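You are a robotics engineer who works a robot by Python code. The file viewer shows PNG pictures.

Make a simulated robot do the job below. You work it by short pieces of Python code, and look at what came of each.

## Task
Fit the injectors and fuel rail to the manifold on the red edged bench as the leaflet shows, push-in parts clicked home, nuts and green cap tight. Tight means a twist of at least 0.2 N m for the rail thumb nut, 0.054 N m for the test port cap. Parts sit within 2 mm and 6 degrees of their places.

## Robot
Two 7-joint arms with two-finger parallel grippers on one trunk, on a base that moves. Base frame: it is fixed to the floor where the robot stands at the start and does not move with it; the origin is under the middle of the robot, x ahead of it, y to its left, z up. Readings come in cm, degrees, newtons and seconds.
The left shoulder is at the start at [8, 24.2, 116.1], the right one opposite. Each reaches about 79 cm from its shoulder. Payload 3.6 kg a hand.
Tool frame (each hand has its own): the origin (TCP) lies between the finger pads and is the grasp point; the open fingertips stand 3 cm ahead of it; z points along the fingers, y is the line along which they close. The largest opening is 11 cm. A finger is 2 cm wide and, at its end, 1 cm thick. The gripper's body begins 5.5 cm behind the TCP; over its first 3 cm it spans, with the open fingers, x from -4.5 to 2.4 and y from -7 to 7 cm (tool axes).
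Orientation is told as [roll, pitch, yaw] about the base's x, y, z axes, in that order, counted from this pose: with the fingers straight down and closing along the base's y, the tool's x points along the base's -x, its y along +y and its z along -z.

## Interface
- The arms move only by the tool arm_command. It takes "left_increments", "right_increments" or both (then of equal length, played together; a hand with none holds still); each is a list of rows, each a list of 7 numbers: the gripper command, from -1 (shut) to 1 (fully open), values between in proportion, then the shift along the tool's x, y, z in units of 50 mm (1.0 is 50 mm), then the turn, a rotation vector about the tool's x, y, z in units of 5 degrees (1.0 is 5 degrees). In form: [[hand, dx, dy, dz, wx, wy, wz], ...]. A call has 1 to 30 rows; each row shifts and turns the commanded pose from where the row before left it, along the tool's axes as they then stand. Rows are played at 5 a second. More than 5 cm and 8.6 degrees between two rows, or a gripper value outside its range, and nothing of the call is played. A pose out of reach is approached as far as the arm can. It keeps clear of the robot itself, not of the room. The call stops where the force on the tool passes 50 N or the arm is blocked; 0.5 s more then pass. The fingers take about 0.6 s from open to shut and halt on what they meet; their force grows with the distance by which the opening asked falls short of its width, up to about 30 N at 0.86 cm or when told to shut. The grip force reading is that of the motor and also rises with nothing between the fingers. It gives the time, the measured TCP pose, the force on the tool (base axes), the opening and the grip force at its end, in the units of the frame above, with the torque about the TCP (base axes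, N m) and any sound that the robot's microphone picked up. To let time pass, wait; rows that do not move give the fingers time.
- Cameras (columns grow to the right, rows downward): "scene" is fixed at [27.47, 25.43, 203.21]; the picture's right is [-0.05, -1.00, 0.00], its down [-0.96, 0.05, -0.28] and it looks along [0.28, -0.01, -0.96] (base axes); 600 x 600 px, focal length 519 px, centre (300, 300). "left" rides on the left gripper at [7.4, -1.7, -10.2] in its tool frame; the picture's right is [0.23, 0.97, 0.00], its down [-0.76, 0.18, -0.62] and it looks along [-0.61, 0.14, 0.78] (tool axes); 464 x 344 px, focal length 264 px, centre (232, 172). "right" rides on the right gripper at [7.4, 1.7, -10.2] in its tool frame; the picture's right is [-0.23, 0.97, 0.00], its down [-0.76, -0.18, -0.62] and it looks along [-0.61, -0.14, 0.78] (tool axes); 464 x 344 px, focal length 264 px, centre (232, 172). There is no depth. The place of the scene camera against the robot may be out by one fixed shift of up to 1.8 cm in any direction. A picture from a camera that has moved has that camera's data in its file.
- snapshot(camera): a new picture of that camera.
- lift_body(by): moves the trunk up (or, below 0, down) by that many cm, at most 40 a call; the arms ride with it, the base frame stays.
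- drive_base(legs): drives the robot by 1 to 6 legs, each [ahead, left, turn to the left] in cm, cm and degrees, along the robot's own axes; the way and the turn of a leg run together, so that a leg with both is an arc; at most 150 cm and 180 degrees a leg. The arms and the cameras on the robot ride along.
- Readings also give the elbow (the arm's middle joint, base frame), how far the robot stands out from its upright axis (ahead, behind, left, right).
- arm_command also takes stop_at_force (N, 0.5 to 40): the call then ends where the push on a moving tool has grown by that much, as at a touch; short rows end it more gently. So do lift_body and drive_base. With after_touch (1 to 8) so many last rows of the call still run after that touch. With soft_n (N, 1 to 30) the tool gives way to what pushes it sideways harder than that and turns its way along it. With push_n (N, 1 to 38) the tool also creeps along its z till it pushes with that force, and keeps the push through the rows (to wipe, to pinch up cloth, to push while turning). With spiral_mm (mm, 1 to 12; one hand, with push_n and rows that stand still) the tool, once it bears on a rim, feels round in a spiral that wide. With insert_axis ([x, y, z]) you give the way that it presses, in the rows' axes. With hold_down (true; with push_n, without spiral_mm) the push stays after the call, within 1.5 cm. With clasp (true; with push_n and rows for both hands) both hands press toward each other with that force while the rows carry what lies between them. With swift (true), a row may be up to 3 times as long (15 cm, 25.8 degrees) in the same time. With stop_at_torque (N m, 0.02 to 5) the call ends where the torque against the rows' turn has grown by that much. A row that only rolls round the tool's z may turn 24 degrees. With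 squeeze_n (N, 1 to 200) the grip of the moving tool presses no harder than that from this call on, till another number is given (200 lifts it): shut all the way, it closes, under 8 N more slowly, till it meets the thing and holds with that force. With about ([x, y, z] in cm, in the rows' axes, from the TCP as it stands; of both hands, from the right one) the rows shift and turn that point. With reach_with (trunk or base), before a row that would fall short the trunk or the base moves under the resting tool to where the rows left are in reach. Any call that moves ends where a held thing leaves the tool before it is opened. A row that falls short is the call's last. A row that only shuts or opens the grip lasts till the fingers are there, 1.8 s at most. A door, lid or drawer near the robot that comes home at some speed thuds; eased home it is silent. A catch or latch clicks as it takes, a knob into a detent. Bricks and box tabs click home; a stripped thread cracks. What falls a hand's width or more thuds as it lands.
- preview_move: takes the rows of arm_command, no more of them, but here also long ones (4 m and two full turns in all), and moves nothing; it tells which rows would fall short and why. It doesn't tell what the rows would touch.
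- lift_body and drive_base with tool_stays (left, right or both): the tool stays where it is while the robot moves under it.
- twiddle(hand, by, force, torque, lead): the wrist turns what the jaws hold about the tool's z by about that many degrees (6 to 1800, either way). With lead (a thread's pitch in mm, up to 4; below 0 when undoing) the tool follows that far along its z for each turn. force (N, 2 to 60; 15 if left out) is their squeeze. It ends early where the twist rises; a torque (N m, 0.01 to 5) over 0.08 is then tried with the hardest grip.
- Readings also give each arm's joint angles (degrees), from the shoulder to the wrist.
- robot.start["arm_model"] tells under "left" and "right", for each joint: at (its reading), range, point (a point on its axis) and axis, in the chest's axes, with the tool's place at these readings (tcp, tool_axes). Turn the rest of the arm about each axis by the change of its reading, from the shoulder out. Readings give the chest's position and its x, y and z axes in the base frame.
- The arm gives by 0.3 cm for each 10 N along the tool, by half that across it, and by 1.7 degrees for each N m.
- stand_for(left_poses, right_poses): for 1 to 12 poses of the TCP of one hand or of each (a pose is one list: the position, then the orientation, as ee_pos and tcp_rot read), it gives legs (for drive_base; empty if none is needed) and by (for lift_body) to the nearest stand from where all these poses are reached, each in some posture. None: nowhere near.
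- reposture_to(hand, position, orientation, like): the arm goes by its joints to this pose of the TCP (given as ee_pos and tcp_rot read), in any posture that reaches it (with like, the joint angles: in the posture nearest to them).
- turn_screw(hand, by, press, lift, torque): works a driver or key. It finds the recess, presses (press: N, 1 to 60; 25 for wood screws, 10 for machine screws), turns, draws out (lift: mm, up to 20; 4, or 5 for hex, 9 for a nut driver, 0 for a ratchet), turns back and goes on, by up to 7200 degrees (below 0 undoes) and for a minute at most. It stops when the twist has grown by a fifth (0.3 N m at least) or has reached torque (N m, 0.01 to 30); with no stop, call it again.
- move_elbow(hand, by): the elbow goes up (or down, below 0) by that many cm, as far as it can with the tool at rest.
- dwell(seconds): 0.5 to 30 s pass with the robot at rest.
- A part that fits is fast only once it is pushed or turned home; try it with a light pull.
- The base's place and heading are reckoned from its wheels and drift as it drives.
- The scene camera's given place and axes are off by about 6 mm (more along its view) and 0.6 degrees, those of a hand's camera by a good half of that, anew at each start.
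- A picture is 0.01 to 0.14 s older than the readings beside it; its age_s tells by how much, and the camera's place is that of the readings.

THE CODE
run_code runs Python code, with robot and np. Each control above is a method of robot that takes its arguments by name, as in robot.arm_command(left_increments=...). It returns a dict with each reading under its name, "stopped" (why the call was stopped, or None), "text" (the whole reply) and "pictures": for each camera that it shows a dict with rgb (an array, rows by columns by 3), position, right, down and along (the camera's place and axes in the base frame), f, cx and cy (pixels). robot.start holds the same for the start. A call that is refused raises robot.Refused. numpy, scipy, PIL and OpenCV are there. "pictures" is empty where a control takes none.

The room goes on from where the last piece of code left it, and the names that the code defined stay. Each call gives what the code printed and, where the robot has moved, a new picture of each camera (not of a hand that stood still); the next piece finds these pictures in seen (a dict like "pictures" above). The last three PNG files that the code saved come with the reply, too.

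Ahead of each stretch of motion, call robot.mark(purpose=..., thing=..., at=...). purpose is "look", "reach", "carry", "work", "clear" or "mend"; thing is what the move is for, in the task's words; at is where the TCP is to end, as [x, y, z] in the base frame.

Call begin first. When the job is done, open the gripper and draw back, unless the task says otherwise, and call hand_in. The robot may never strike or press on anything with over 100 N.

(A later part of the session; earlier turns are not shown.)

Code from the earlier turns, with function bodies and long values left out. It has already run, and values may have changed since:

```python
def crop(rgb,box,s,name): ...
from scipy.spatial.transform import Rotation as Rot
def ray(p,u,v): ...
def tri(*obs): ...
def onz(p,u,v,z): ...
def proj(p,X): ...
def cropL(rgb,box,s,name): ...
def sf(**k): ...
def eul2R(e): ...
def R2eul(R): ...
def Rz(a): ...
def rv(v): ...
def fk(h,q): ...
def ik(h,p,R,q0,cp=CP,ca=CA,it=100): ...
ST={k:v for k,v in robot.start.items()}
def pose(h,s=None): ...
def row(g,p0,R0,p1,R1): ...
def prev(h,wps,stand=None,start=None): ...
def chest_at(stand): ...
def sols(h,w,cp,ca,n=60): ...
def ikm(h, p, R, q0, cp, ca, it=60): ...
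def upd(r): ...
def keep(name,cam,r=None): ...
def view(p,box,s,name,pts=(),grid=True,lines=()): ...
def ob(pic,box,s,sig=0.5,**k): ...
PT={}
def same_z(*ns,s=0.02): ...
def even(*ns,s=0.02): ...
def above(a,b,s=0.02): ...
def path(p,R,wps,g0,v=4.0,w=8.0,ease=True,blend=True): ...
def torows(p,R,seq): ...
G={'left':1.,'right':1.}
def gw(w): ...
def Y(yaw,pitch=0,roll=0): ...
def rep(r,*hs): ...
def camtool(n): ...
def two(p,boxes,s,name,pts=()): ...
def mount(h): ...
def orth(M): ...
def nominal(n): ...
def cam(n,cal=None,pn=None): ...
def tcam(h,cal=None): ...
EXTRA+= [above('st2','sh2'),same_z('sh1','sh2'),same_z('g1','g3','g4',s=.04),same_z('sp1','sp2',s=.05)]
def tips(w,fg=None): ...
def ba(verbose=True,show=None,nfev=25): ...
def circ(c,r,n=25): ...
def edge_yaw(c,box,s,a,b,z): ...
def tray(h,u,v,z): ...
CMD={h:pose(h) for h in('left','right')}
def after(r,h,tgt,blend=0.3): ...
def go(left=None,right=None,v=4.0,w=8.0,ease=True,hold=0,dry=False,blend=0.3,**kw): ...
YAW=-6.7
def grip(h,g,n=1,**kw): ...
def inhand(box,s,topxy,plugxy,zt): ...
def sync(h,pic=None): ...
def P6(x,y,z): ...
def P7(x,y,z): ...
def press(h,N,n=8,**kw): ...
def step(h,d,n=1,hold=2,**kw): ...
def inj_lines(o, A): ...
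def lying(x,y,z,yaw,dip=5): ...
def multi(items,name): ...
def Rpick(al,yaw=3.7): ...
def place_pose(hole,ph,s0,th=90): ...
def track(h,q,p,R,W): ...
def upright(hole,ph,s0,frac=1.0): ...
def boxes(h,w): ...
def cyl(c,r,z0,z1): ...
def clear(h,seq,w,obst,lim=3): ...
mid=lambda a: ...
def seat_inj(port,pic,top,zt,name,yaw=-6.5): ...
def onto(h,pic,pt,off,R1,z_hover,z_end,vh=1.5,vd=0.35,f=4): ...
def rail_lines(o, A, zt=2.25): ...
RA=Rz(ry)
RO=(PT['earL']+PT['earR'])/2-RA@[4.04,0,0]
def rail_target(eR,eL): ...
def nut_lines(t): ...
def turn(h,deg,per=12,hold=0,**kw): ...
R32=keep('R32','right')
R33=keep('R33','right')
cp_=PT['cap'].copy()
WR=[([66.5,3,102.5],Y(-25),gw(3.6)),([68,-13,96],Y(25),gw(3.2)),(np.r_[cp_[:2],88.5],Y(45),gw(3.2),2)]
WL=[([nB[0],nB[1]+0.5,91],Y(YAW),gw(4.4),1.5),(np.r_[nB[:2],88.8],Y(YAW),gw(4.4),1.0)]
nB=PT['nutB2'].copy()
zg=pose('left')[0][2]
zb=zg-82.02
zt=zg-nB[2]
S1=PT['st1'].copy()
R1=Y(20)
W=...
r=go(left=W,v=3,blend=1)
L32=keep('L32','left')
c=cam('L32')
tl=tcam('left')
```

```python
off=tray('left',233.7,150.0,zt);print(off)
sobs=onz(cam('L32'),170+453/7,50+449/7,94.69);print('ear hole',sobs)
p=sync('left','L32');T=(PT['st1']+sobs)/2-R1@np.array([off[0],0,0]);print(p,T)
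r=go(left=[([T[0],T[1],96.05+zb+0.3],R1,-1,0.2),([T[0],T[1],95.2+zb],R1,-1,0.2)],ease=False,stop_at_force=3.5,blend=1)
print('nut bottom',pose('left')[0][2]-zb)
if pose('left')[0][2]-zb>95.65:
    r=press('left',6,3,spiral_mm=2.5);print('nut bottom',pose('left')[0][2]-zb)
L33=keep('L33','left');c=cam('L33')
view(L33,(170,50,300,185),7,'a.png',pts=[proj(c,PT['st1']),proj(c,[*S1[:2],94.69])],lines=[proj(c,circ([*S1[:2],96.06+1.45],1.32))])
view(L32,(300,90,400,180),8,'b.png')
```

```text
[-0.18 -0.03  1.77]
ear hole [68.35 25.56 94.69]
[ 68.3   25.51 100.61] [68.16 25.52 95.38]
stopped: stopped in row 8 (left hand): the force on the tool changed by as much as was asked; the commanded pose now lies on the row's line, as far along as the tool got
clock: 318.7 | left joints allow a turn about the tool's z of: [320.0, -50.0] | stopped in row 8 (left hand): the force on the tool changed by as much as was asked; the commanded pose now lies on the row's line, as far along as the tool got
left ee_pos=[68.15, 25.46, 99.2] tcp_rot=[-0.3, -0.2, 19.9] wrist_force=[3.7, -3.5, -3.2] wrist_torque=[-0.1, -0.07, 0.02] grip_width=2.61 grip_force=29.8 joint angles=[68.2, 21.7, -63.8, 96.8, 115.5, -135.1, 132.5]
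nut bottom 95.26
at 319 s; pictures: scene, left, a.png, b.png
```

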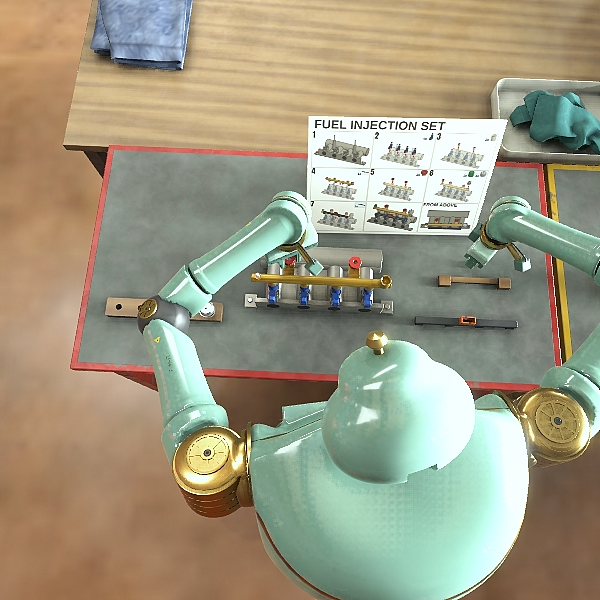

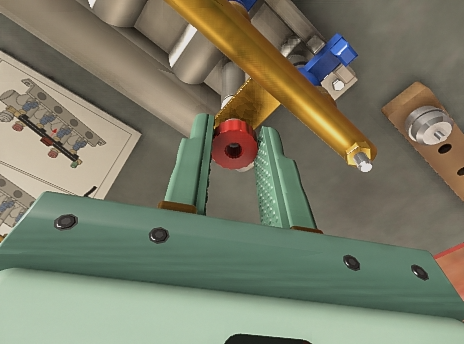

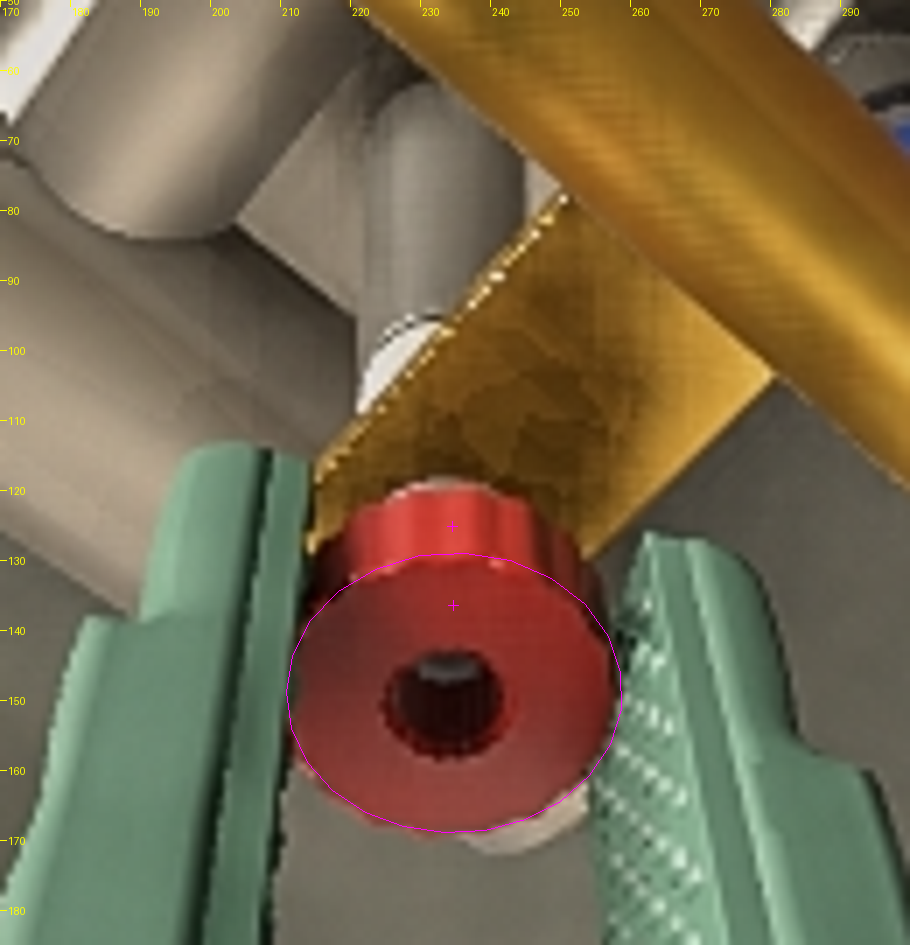

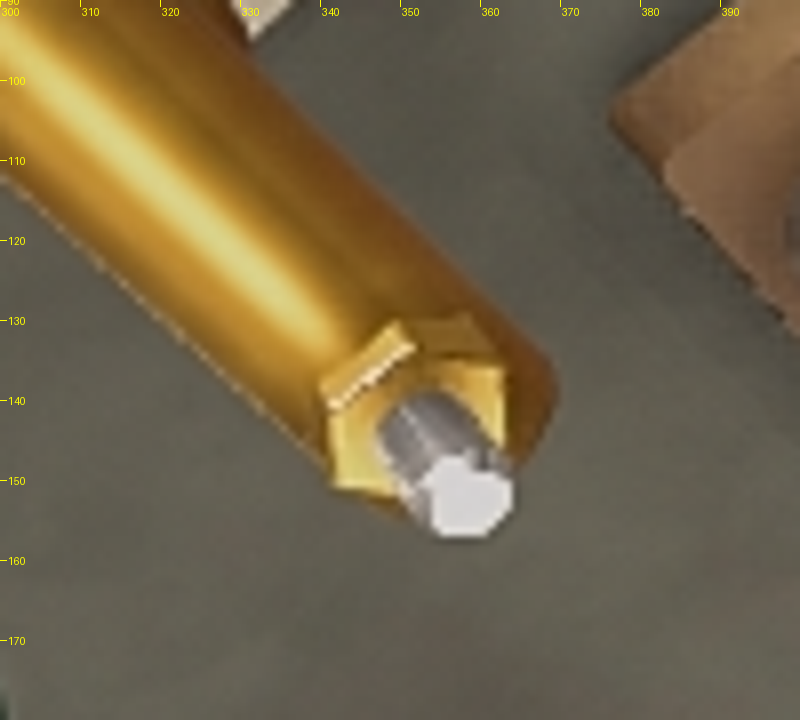

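```python
robot.mark(purpose='work',thing='screw the left red nut tight',at=[68.3,25.6,98.65])
Rc=pose('left')[1];d=Rc.T@np.array([0.06,-0.06,-0.15])
rows=[[-1,*(d/5).tolist(),0,0,0]]+[[-1,0,0,0,0,0,1.6]]*24+[[-1,0,0,0,0,0,0]]*2
r=upd(robot.arm_command(left_increments=rows,about=[-0.18,0,0],push_n=3,stop_at_torque=0.15));rep(r,'left');done=192
L34=keep('L34','left');print(nominal('L34')[2])
view(L34,(170,50,300,185),7,'a.png')
```

```text
stopped: None
clock: 324.3 | left joints allow a turn about the tool's z of: [120.0, -280.0]
left ee_pos=[68.67, 25.66, 99.1] tcp_rot=[0.0, 0.0, -172.3] wrist_force=[2.5, -2.5, 4.3] wrist_torque=[-0.04, 0.03, 0.02] grip_width=2.61 grip_force=30.0 joint angles=[56.9, 13.8, -47.1, 95.5, 125.2, -165.0, -44.0]
[68.62 25.67 99.21]
at 324 s; pictures: scene, left, a.png
```

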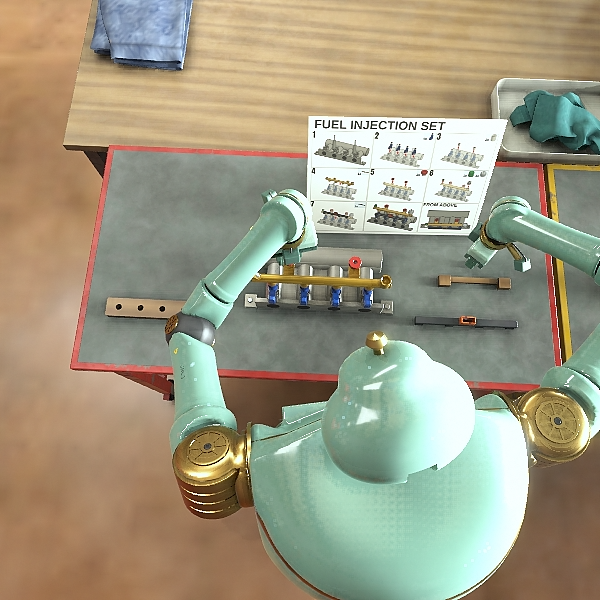

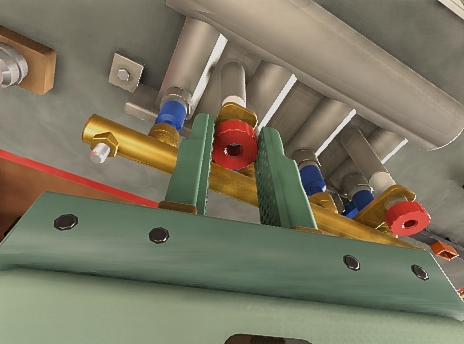

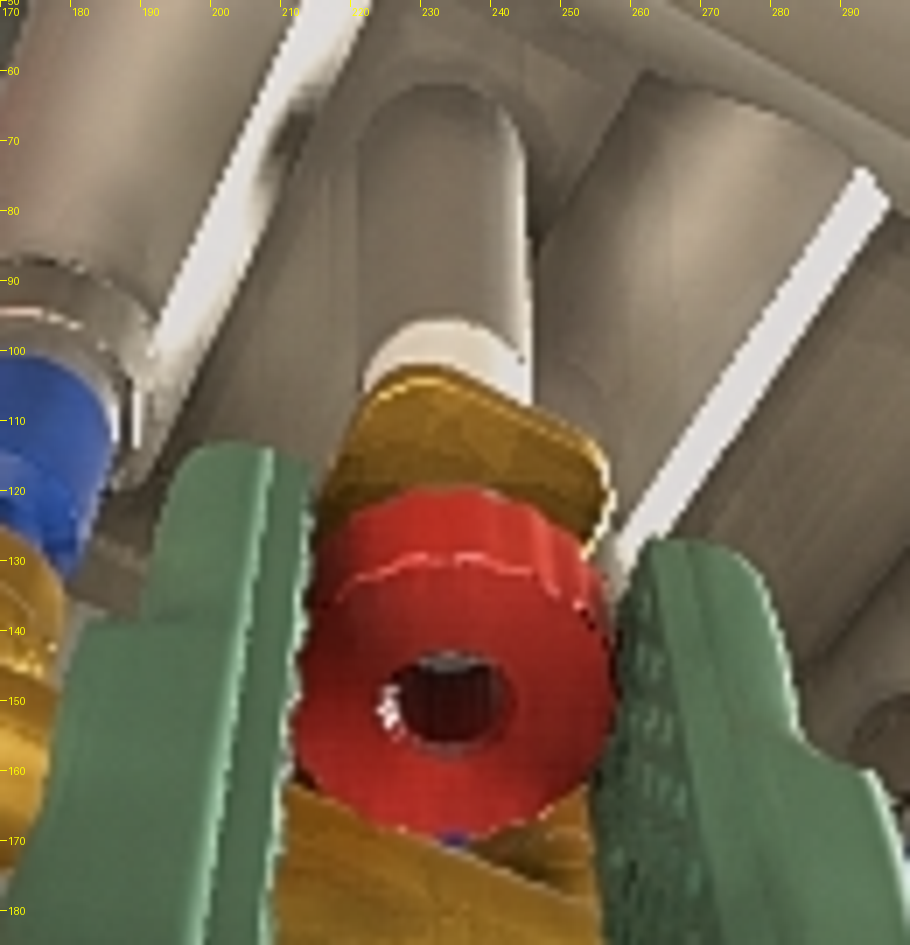

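```python
view(L34,(300,130,464,260),7,'b.png');view(L34,(60,80,200,180),8,'c.png')
print(ST['left_elbow'])
r=grip('left',gw(3.5))
r=upd(robot.move_elbow(hand='left',by=10));rep(r,'left');print(ST['left_elbow'])
AX=np.array([68.37,25.57]);ZT=99.1
def regrip(h,back,axis,z,w_open):
    # open jaws: centre on the axis in the first short row, then roll back, then shut
    p,R=pose(h);d=R.T@(np.r_[axis,z]-p);tilt=np.degrees(Rot.from_matrix(R.T@Y(R2eul(R)[2])).as_rotvec())
    g=gw(w_open);n=int(np.ceil(back/23.5))
    rows=[[g,*(d/5).tolist(),tilt[0]/5*.7,tilt[1]/5*.7,0]]+[[g,0,0,0,0,0,-back/n/5]]*n+[[g,0,0,0,0,0,0]]
    r=upd(robot.arm_command(**{h+'_increments':rows}));G[h]=g;CMD[h]=pose(h);rep(r,h);return r
r=regrip('left',190,AX,ZT,3.5)
r=grip('left',-1,squeeze_n=15)
r=turn('left',280,20,hold=2,stop_at_torque=0.12);done+=280
L35=keep('L35','left');print(ST['left_elbow'])
view(L35,(170,50,300,185),7,'a.png')
```

```text
[50.8, 45.34, 106.25]
stopped: None
clock: 325.8 | left joints allow a turn about the tool's z of: [120.0, -280.0]
left ee_pos=[68.64, 25.63, 99.08] tcp_rot=[-0.1, 0.0, -172.3] wrist_force=[0.2, 0.5, -0.8] wrist_torque=[0.02, 0.02, 0.01] grip_width=3.48 grip_force=0.1 joint angles=[57.0, 13.8, -47.3, 95.4, 125.1, -164.9, -44.0]
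stopped: None
clock: 327.2
left ee_pos=[68.63, 25.61, 99.15] tcp_rot=[-0.1, -0.1, -172.1] wrist_force=[-0.2, -0.4, 0.3] wrist_torque=[0.04, 0.0, -0.01] grip_width=3.48 grip_force=0.0 joint angles=[78.0, 24.3, -76.8, 95.5, 115.0, -119.7, -66.2]
[53.65, 50.37, 115.43]
stopped: None
clock: 329.9 | left joints allow a turn about the tool's z of: [310.0, -90.0]
left ee_pos=[68.27, 25.64, 98.97] tcp_rot=[0.1, -0.2, 18.1] wrist_force=[0.6, 1.1, -0.4] wrist_torque=[-0.01, -0.01, 0.03] grip_width=3.48 grip_force=0.0 joint angles=[99.1, 24.2, -105.1, 96.1, 118.2, -90.8, 113.1]
stopped: None
clock: 330.9 | left joints allow a turn about the tool's z of: [310.0, -90.0]
left ee_pos=[68.39, 25.72, 98.93] tcp_rot=[0.1, -0.2, 18.4] wrist_force=[0.3, 0.0, 0.3] wrist_torque=[-0.01, -0.04, -0.01] grip_width=2.59 grip_force=13.4 joint angles=[99.1, 24.1, -105.1, 95.9, 118.2, -90.8, 113.2]
stopped: None
clock: 334.4 | left joints allow a turn about the tool's z of: [30.0, -360.0]
left ee_pos=[68.36, 25.45, 98.97] tcp_rot=[-0.1, -0.2, 98.0] wrist_force=[0.6, -3.5, -1.0] wrist_torque=[0.02, -0.03, 0.02] grip_width=2.59 grip_force=14.1 joint angles=[68.6, 21.7, -64.9, 96.0, 114.8, -133.7, -150.6]
[52.8, 49.06, 111.59]
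at 334 s; pictures: scene, left, b.png, c.png, a.png
```

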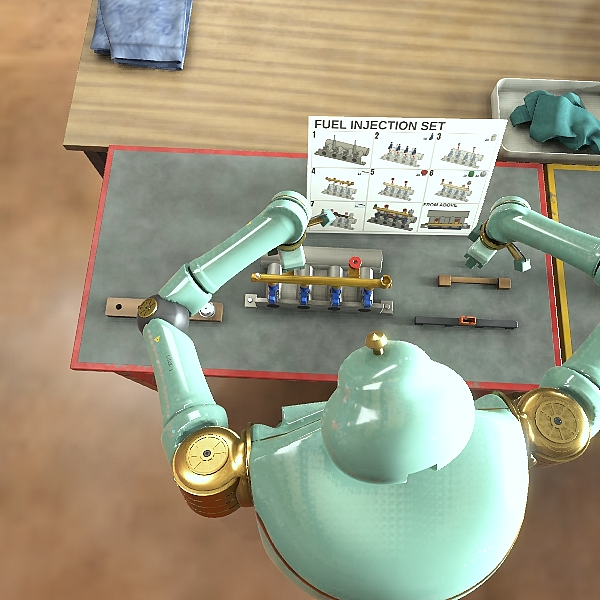

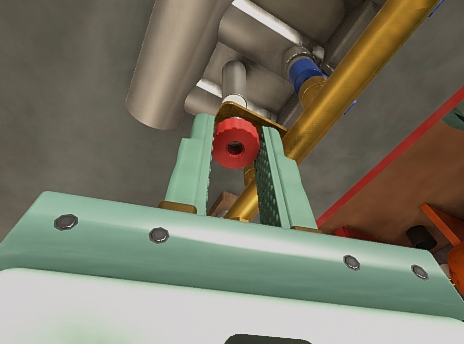

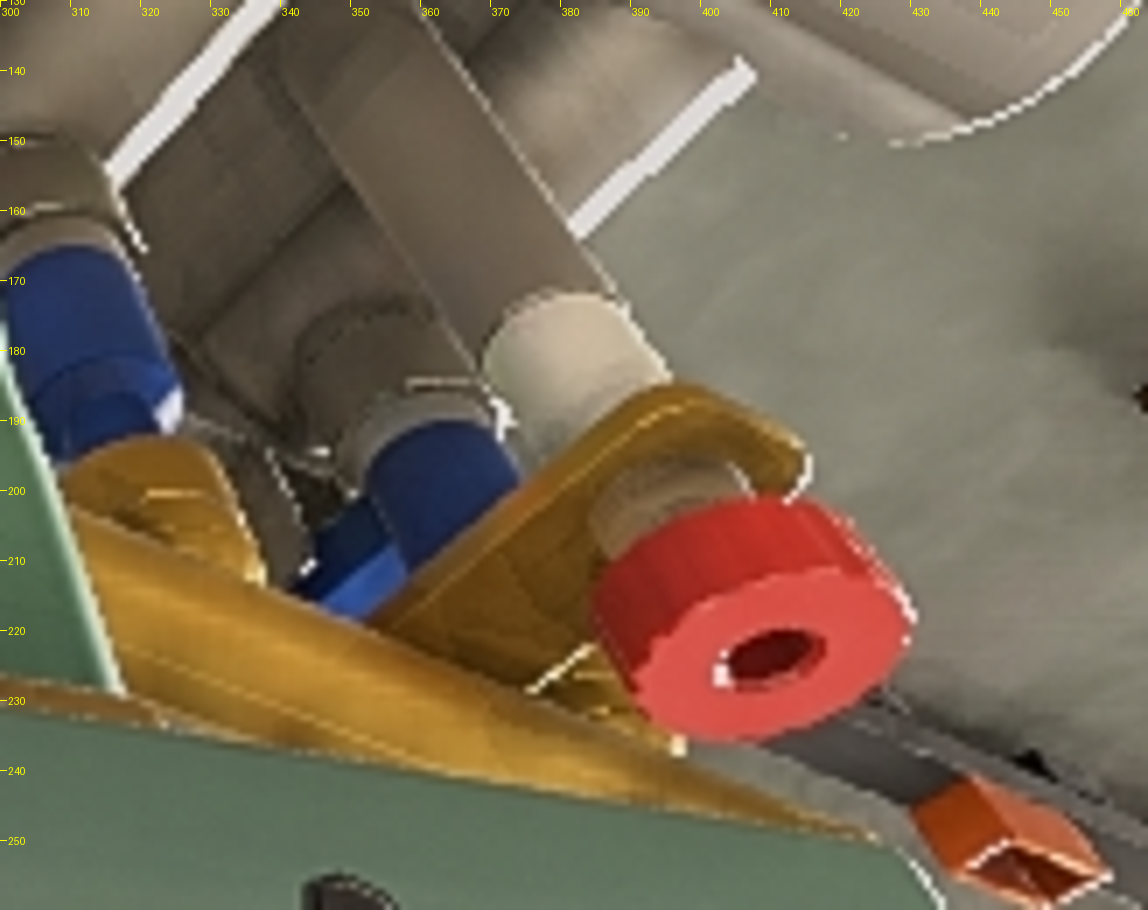

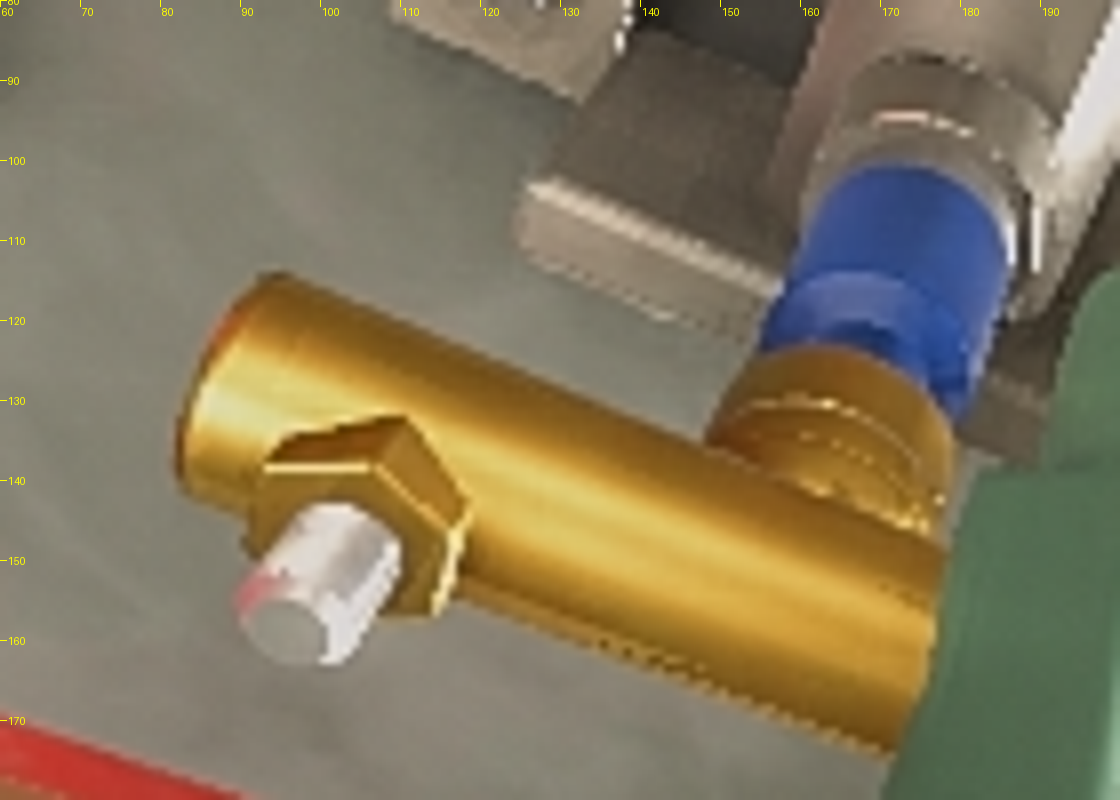

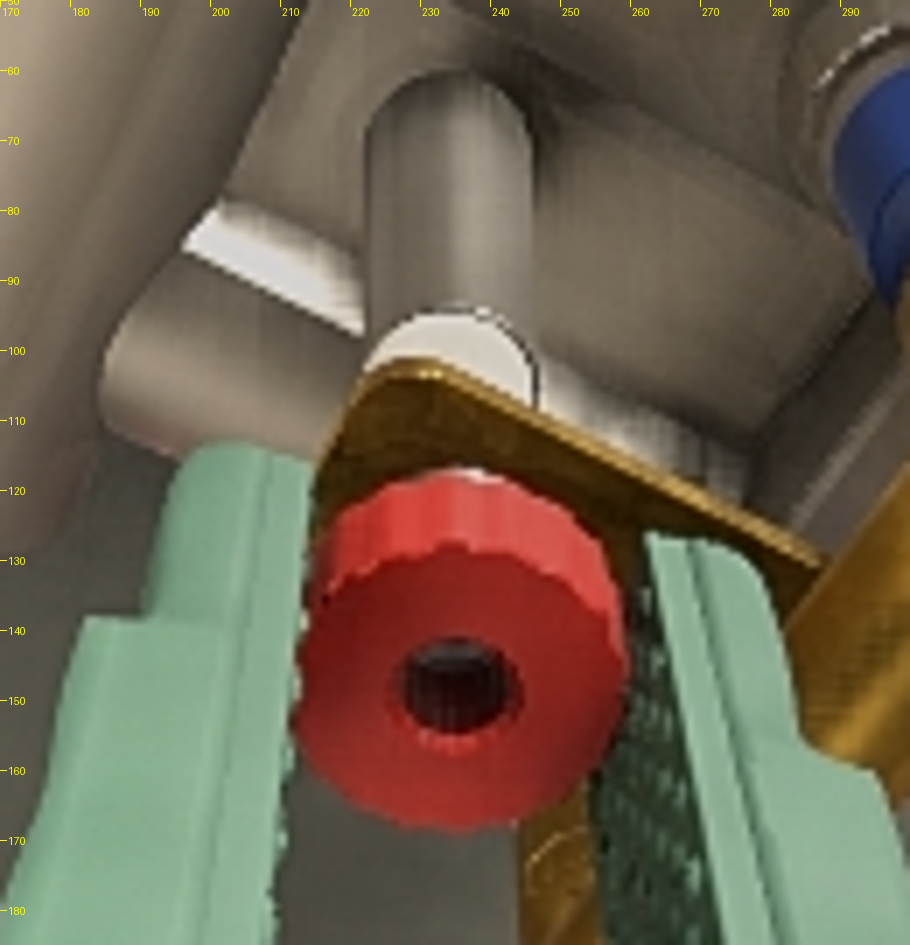

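```python
def stroke(h,deg,w_open,feed,tq,sq=None):
    g=gw(w_open);n=int(np.ceil(deg/23.5))
    rows=[[g,0,0,0,0,0,0],[g,0,0,feed/5,0,0,-1.5]]+[[g,0,0,0,0,0,-(deg-7.5)/n/5]]*n+[[g,0,0,0,0,0,0],[-1,0,0,0,0,0,0]]
    r=upd(robot.arm_command(**{h+'_increments':rows},**({'squeeze_n':sq} if sq else {})));G[h]=-1;CMD[h]=pose(h);rep(r,h)
    if r['stopped']: return r
    return turn(h,deg,20,hold=1,stop_at_torque=tq)
for k in range(3):
    r=stroke('left',280,3.5,0.1,0.12);done+=280
    if r['stopped']:break
print(done)
L36=keep('L36','left');print(ST['left_elbow'])
view(L36,(170,50,300,185),7,'a.png')
```

```text
stopped: None
clock: 338.6 | left joints allow a turn about the tool's z of: [310.0, -90.0]
left ee_pos=[68.31, 25.42, 98.92] tcp_rot=[-0.1, 0.0, 18.3] wrist_force=[0.9, -1.2, 0.9] wrist_torque=[-0.02, -0.02, -0.08] grip_width=2.59 grip_force=13.1 joint angles=[98.5, 24.4, -104.6, 96.1, 117.8, -90.8, 113.2]
stopped: None
clock: 341.8 | left joints allow a turn about the tool's z of: [30.0, -360.0]
left ee_pos=[68.41, 25.66, 98.79] tcp_rot=[0.1, 0.2, 97.8] wrist_force=[1.2, -4.1, -0.3] wrist_torque=[-0.03, -0.04, 0.03] grip_width=2.59 grip_force=13.1 joint angles=[68.8, 21.9, -65.2, 95.8, 114.6, -132.8, -151.4]
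stopped: None
clock: 346.2 | left joints allow a turn about the tool's z of: [310.0, -90.0]
left ee_pos=[68.26, 25.65, 98.73] tcp_rot=[0.0, 0.0, 18.3] wrist_force=[-1.2, -2.6, 0.2] wrist_torque=[-0.16, 0.01, -0.03] grip_width=2.59 grip_force=14.0 joint angles=[98.2, 24.5, -104.1, 96.2, 117.7, -91.5, 113.6]
stopped: None
clock: 349.4 | left joints allow a turn about the tool's z of: [30.0, -360.0]
left ee_pos=[68.37, 25.54, 98.72] tcp_rot=[-0.1, 0.2, 97.9] wrist_force=[0.7, -4.4, -0.4] wrist_torque=[-0.01, 0.01, 0.03] grip_width=2.58 grip_force=13.6 joint angles=[68.7, 21.8, -65.2, 96.0, 114.2, -132.6, -151.4]
stopped: None
clock: 353.6 | left joints allow a turn about the tool's z of: [310.0, -80.0]
left ee_pos=[68.24, 25.46, 98.66] tcp_rot=[-0.3, 0.0, 18.2] wrist_force=[1.4, -0.9, 0.4] wrist_torque=[0.01, -0.01, 0.02] grip_width=2.61 grip_force=13.6 joint angles=[98.6, 24.4, -105.0, 96.1, 117.7, -90.2, 112.9]
stopped: None
clock: 357.1 | left joints allow a turn about the tool's z of: [30.0, -360.0]
left ee_pos=[68.4, 25.68, 98.61] tcp_rot=[0.1, 0.2, 97.7] wrist_force=[1.0, -5.1, -0.2] wrist_torque=[-0.02, 0.0, -0.01] grip_width=2.6 grip_force=13.3 joint angles=[69.0, 22.2, -65.8, 95.8, 114.1, -131.6, -152.4]
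1312
[52.66, 49.26, 111.55]
at 357 s; pictures: scene, a.png
```

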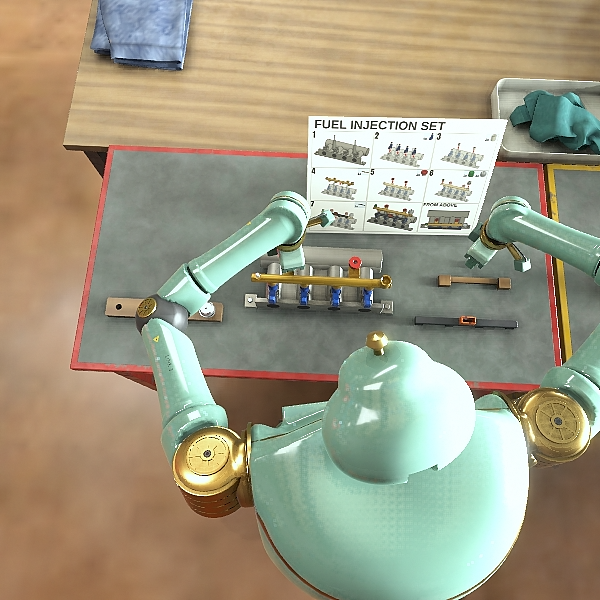

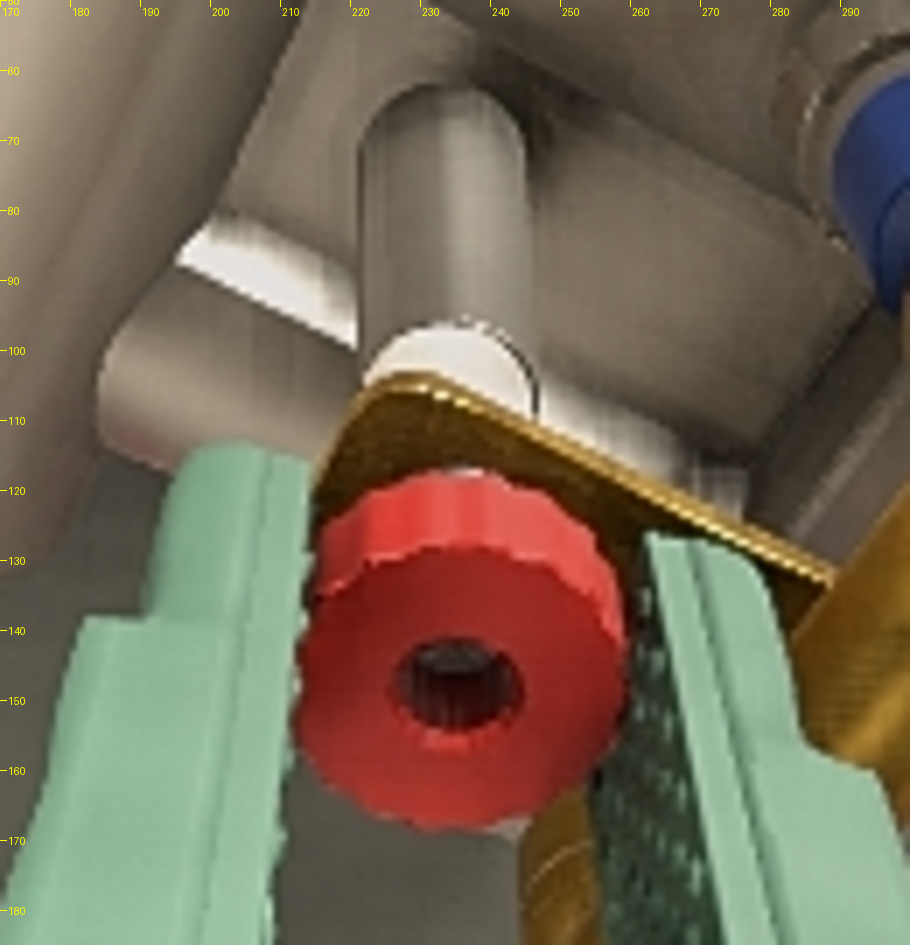

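```python
g=gw(3.5)
rows=[[g,0,0,0,0,0,0],[g,0,0,0.02,0,0,-1.5]]+[[g,0,0,0,0,0,-(272.5)/12/5]]*12+[[g,0,0,0,0,0,0]]
r=upd(robot.arm_command(left_increments=rows,squeeze_n=200));G['left']=g;rep(r,'left')
r=upd(robot.twiddle(hand='left',by=900,force=15,torque=0.27,lead=1.25));rep(r,'left');CMD['left']=pose('left')
L37=keep('L37','left');print(nominal('L37')[2])
view(L37,(170,50,300,185),7,'a.png')
```

```text
stopped: None
clock: 361.6 | left joints allow a turn about the tool's z of: [310.0, -80.0]
left ee_pos=[68.23, 25.62, 98.63] tcp_rot=[0.0, -0.1, 18.2] wrist_force=[-0.8, 0.6, 0.7] wrist_torque=[0.0, -0.03, -0.01] grip_width=3.47 grip_force=0.0 joint angles=[98.8, 24.2, -105.4, 96.0, 117.7, -90.1, 112.8]
stopped: the twist at the wrist rose to the torque asked for
clock: 407.5 | fingers rolled: 654.0 | strokes: 6 | stopped: the twist at the wrist rose to the torque asked for
left ee_pos=[68.46, 25.49, 98.66] tcp_rot=[-0.3, -0.3, -97.0] wrist_force=[1.2, -0.4, -0.4] wrist_torque=[-0.01, 0.01, -0.03] grip_width=4.05 grip_force=0.1 joint angles=[93.0, 25.2, -97.5, 95.5, 116.6, -97.8, 0.3]
[68.4  25.54 98.73]
at 408 s; pictures: scene, left, a.png
```

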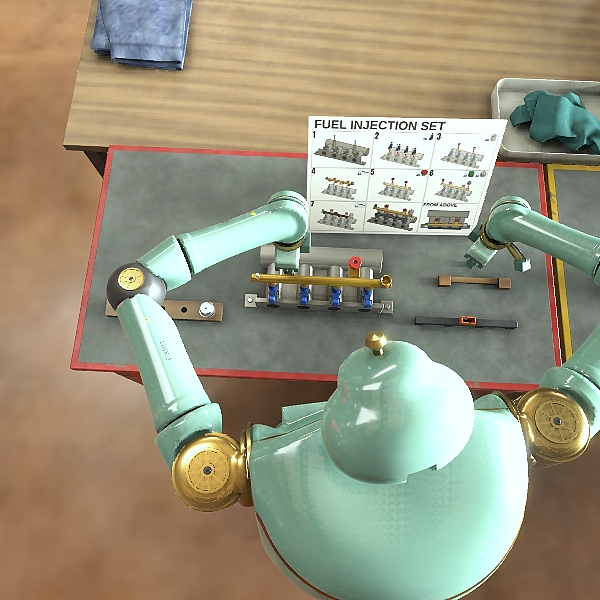

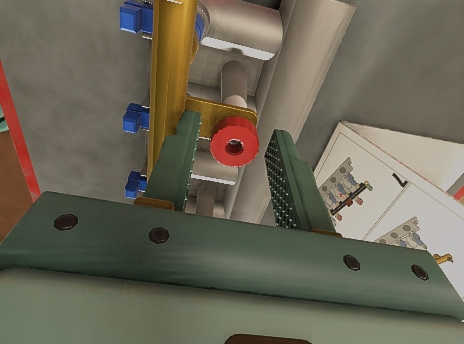

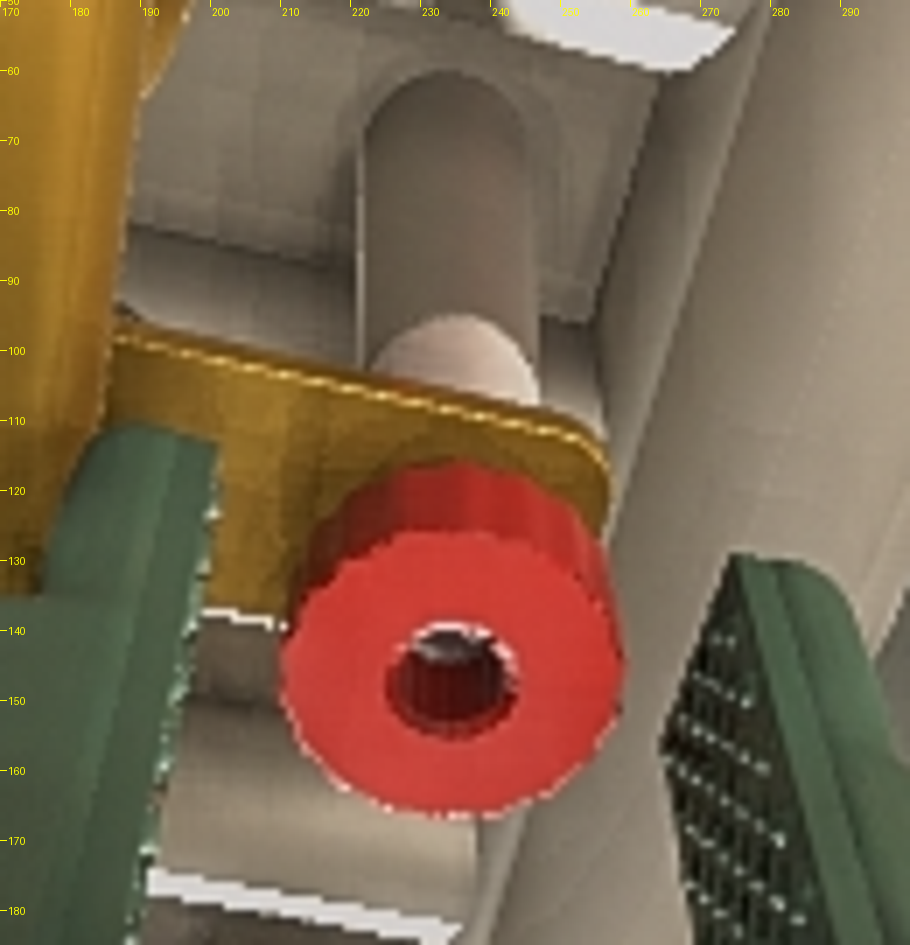

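```python
robot.mark(purpose='clear',thing='left red nut',at=[68.4,25.6,102])
sync('left','L37');pc,Rc=CMD['left']
r=go(left=[([68.4,25.8,102],Y(-97),gw(4.2))],v=1.6,blend=1)
L38=keep('L38','left')
def zon(pic,u,v,xy):
    o,d=ray(cam(pic),u,v);t=np.dot(np.array(xy)-o[:2],d[:2])/np.dot(d[:2],d[:2]);X=o+t*d;return X[2].round(2),(X[:2]-xy).round(2)
print('right',zon('R32',150+497/6,50+600/6,PT['st2'][:2]),zon('R33',60+787/4.6,20+465/4.6,PT['st2'][:2]),zon('L34',300+772/7,130+657/7,PT['st2'][:2]))
print('right before',zon('R29',170+430/7,50+686/7,PT['st2'][:2]),zon('R30',150+490/6,50+595/6,PT['st2'][:2]),zon('R31',150+485/6,50+601/6,PT['st2'][:2]))
print('left',zon('L37',170+452/7,50+676/7,PT['st1'][:2]),'before',zon('L33',170+445/7,50+700/7,PT['st1'][:2]),zon('L34',170+452/7,50+700/7,PT['st1'][:2]),zon('L36',170+459/7,50+687/7,PT['st1'][:2]))
c=cam('L38')
view(L38,(100,40,320,240),5,'a.png',lines=[proj(c,circ([*PT[n][:2],96.9],1.32)) for n in('st1','st2')])
c=cam('L34')
view(L34,(360,160,450,250),11,'b.png',lines=[proj(c,circ([*PT['st2'][:2],z],r_)) for z,r_ in((96.9,1.32),(94.69,.85),(91.95,.85))])
```

```text
stopped: None
clock: 408.6 | left joints allow a turn about the tool's z of: [200.0, -200.0]
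left ee_pos=[68.43, 25.75, 101.87] tcp_rot=[0.4, -0.2, -97.0] wrist_force=[-0.1, -0.2, -0.6] wrist_torque=[-0.03, -0.02, -0.01] grip_width=4.17 grip_force=0.0 joint angles=[96.9, 25.9, -96.8, 97.1, 120.8, -100.1, 1.8]
right (np.float64(97.04), array([-0.02, -0.01])) (np.float64(97.02), array([-0.01, -0.01])) (np.float64(97.01), array([ 0.1 , -0.05]))
right before (np.float64(97.41), array([-0.07,  0.02])) (np.float64(97.38), array([ 0.08, -0.01])) (np.float64(97.04), array([-0.03, -0.  ]))
left (np.float64(96.99), array([0.04, 0.01])) before (np.float64(97.5), array([ 0.04, -0.06])) (np.float64(97.23), array([ 0.01, -0.02])) (np.float64(96.96), array([0.06, 0.03]))
at 409 s; pictures: scene, left, a.png, b.png
```

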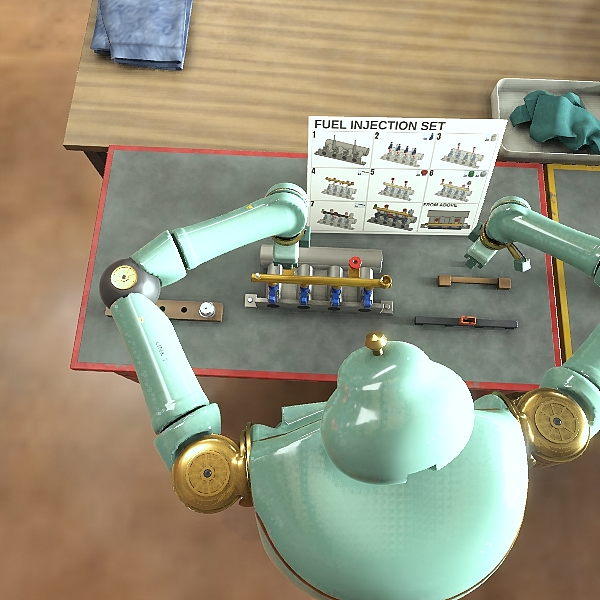

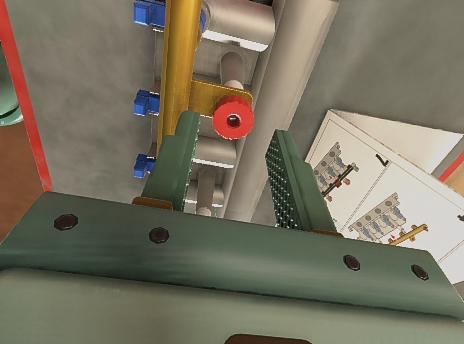

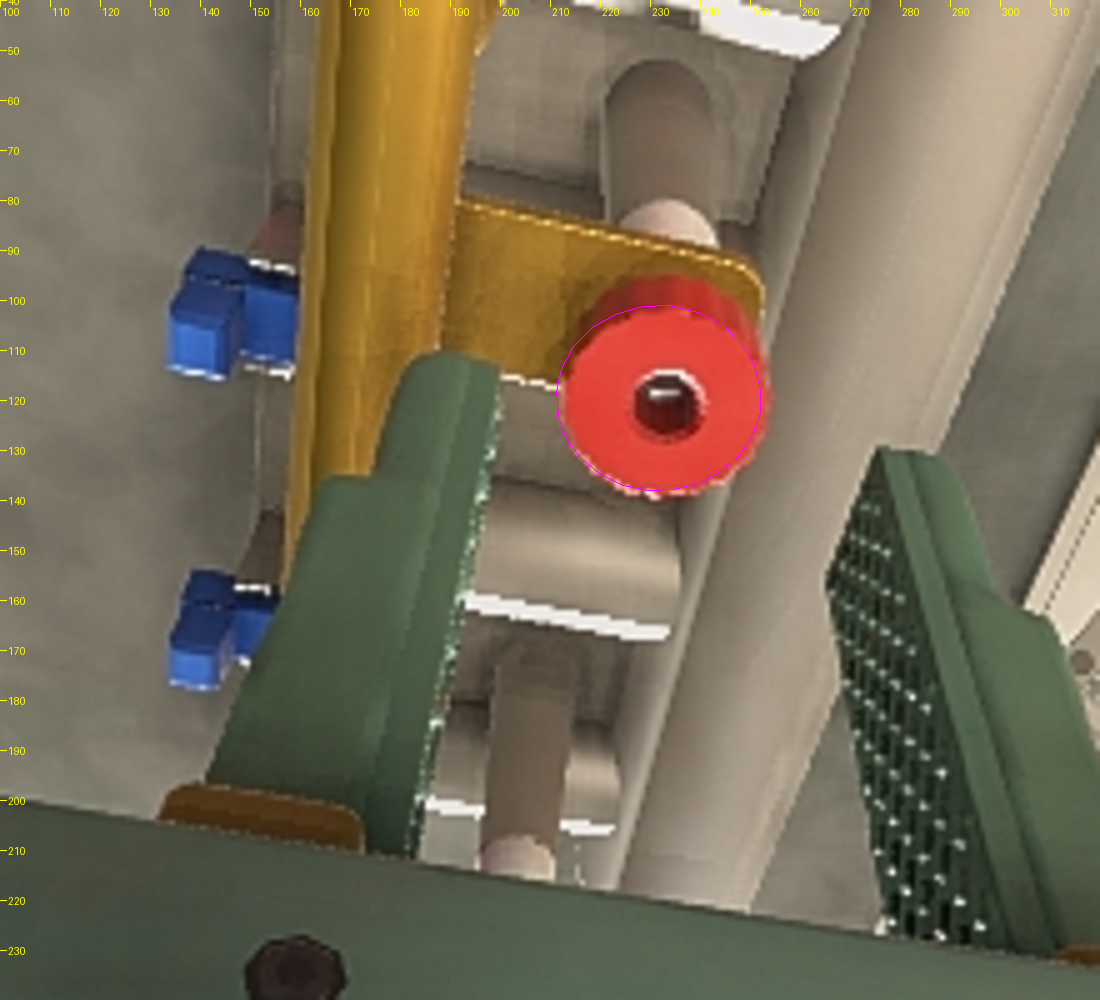

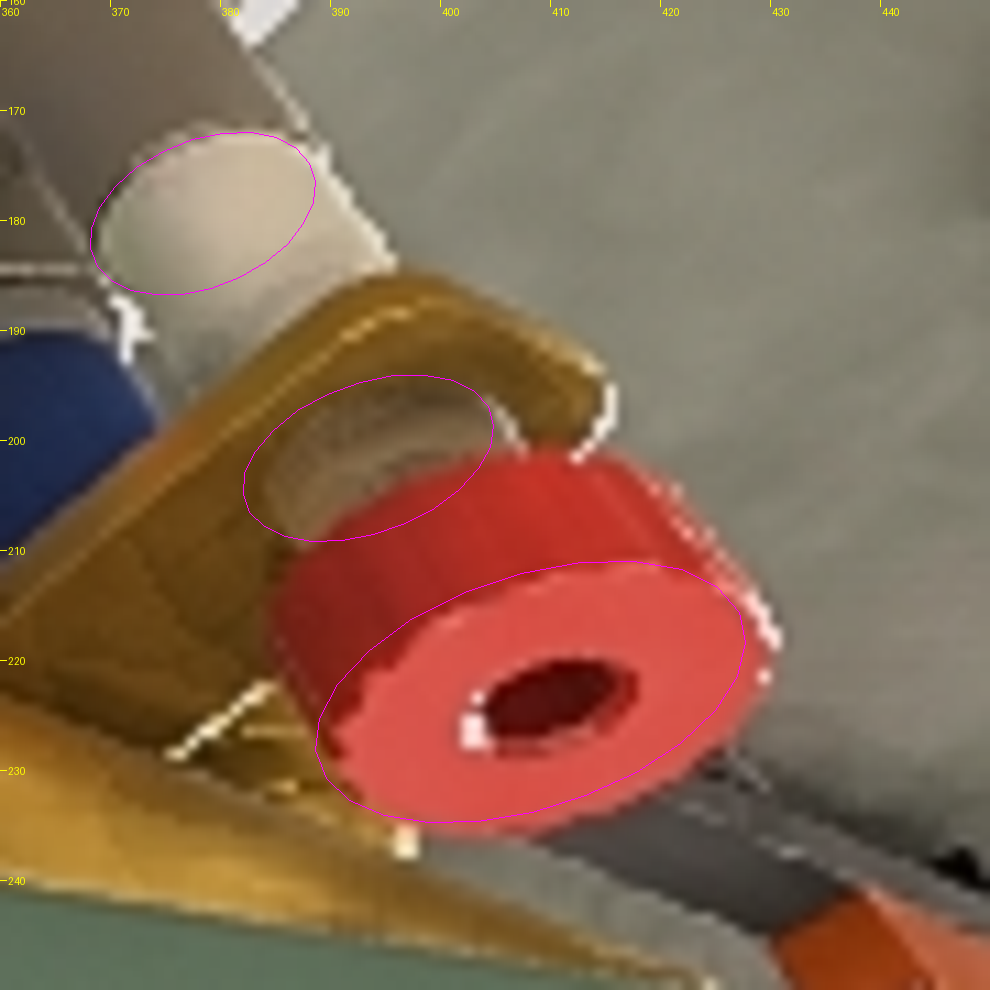

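```python
ob('L32',(300,90),8,tpF=(470,497));ob('L34',(60,80),8,tpF=(285,632))
ob('L34',(300,130),7,nutAF=(772,657));ob('R32',(150,50),6,nutAF=(497,600))
ob('L37',(170,50),7,nutBF=(452,676));ob('L38',(100,40),5,nutBF=(668,403))
EXTRA+= [above('nutAF','st2',.04),above('nutBF','st1',.04)]
ba(show=['tpF','sockF','nutAF','nutBF','reg','k4'])
M=(PT['p2']+PT['p3'])/2;RF=Rz(YAW);RO_F=np.r_[M[:2],82.07+10.75]
print('tp in rail',RF.T@(PT['tpF']-RO_F),'on bench',RA.T@(PT['tport']-RO))
o1,d1=ray(cam('R3'),401/2.8,494/2.8)
for z in(4.0,4.3,4.6,4.9):
    X=o1+d1*(82.07+z-o1[2])/d1[2];Xf=onz(cam('R32'),80+333/8,150+442/8,RO_F[2]+z);print(z,RA.T@(X-RO),RF.T@(Xf-RO_F))
rg=PT['reg'].copy();sync('left')
robot.mark(purpose='reach',thing='pressure regulator',at=[*rg[:2].round(2).tolist(),87.4])
W=[([67,33,102.8],Y(-75),gw(5)),([63,44,98],Y(-35),gw(5.6),3),(np.r_[rg[:2],91.5],Y(-25),gw(5.6),2)]
r=go(left=W,v=3,blend=1)
L39=keep('L39','left')
def reg_lines(t): return [circ(t,.27),circ(t-[0,0,.75],1.35),circ(t-[0,0,1.3],1.8),circ(t-[0,0,3.4],1.95),circ(t-[0,0,3.75],1.95)]
multi([('L39',(180,65,295,175),6,[rg],reg_lines(rg)),('L8',(330,95,420,170),7,[rg],reg_lines(rg))],'a.png')
multi([('L6',(320,45,390,115),9,[rg],[]),('L15',(390,105,464,180),9,[rg],[])],'b.png')
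```

```text
left [-0.21 -0.18 -0.32  0.05  0.18 -0.05] [0.02 0.07 0.07 0.08 0.06 0.05]
right [ 0.04 -0.34 -0.19  0.11 -0.    0.34] [0.02 0.06 0.07 0.08 0.07 0.06]
fing [-0.02, -0.044, 0.014] [0.01 0.1  0.  ] chi2 239.0 395
k4 [62.32 51.21 83.77] [0.03 0.03 0.11]
nutAF [66.66 11.27 96.99] [0.03 0.04 0.11]
nutBF [68.37 25.6  97.  ] [0.03 0.05 0.14]
reg [61.65 45.54 87.59] [0.03 0.03 0.11]
sockF [61.93  5.38 97.68] [0.06 0.37 0.36]
tpF [65.14 32.7  97.49] [0.05 0.05 0.12]
tp in rail [-0.   13.86  4.67] on bench [-0.04 13.82  4.51]
4.0 [  0.37 -14.15   4.  ] [ -0.01 -14.64   4.  ]
4.3 [  0.16 -13.97   4.3 ] [ -0.01 -14.29   4.3 ]
4.6 [ -0.04 -13.78   4.6 ] [ -0.01 -13.94   4.6 ]
4.9 [ -0.25 -13.6    4.9 ] [ -0.01 -13.59   4.9 ]
stopped: None
clock: 411.7 | left joints allow a turn about the tool's z of: [220.0, -120.0]
left ee_pos=[61.52, 45.72, 91.87] tcp_rot=[0.2, 0.2, -25.2] wrist_force=[0.5, -0.2, -0.2] wrist_torque=[0.0, -0.02, -0.02] grip_width=5.59 grip_force=0.0 joint angles=[90.9, 59.4, -108.9, 112.1, 102.0, -82.9, 50.7]
at 412 s; pictures: scene, left, a.png, b.png
```

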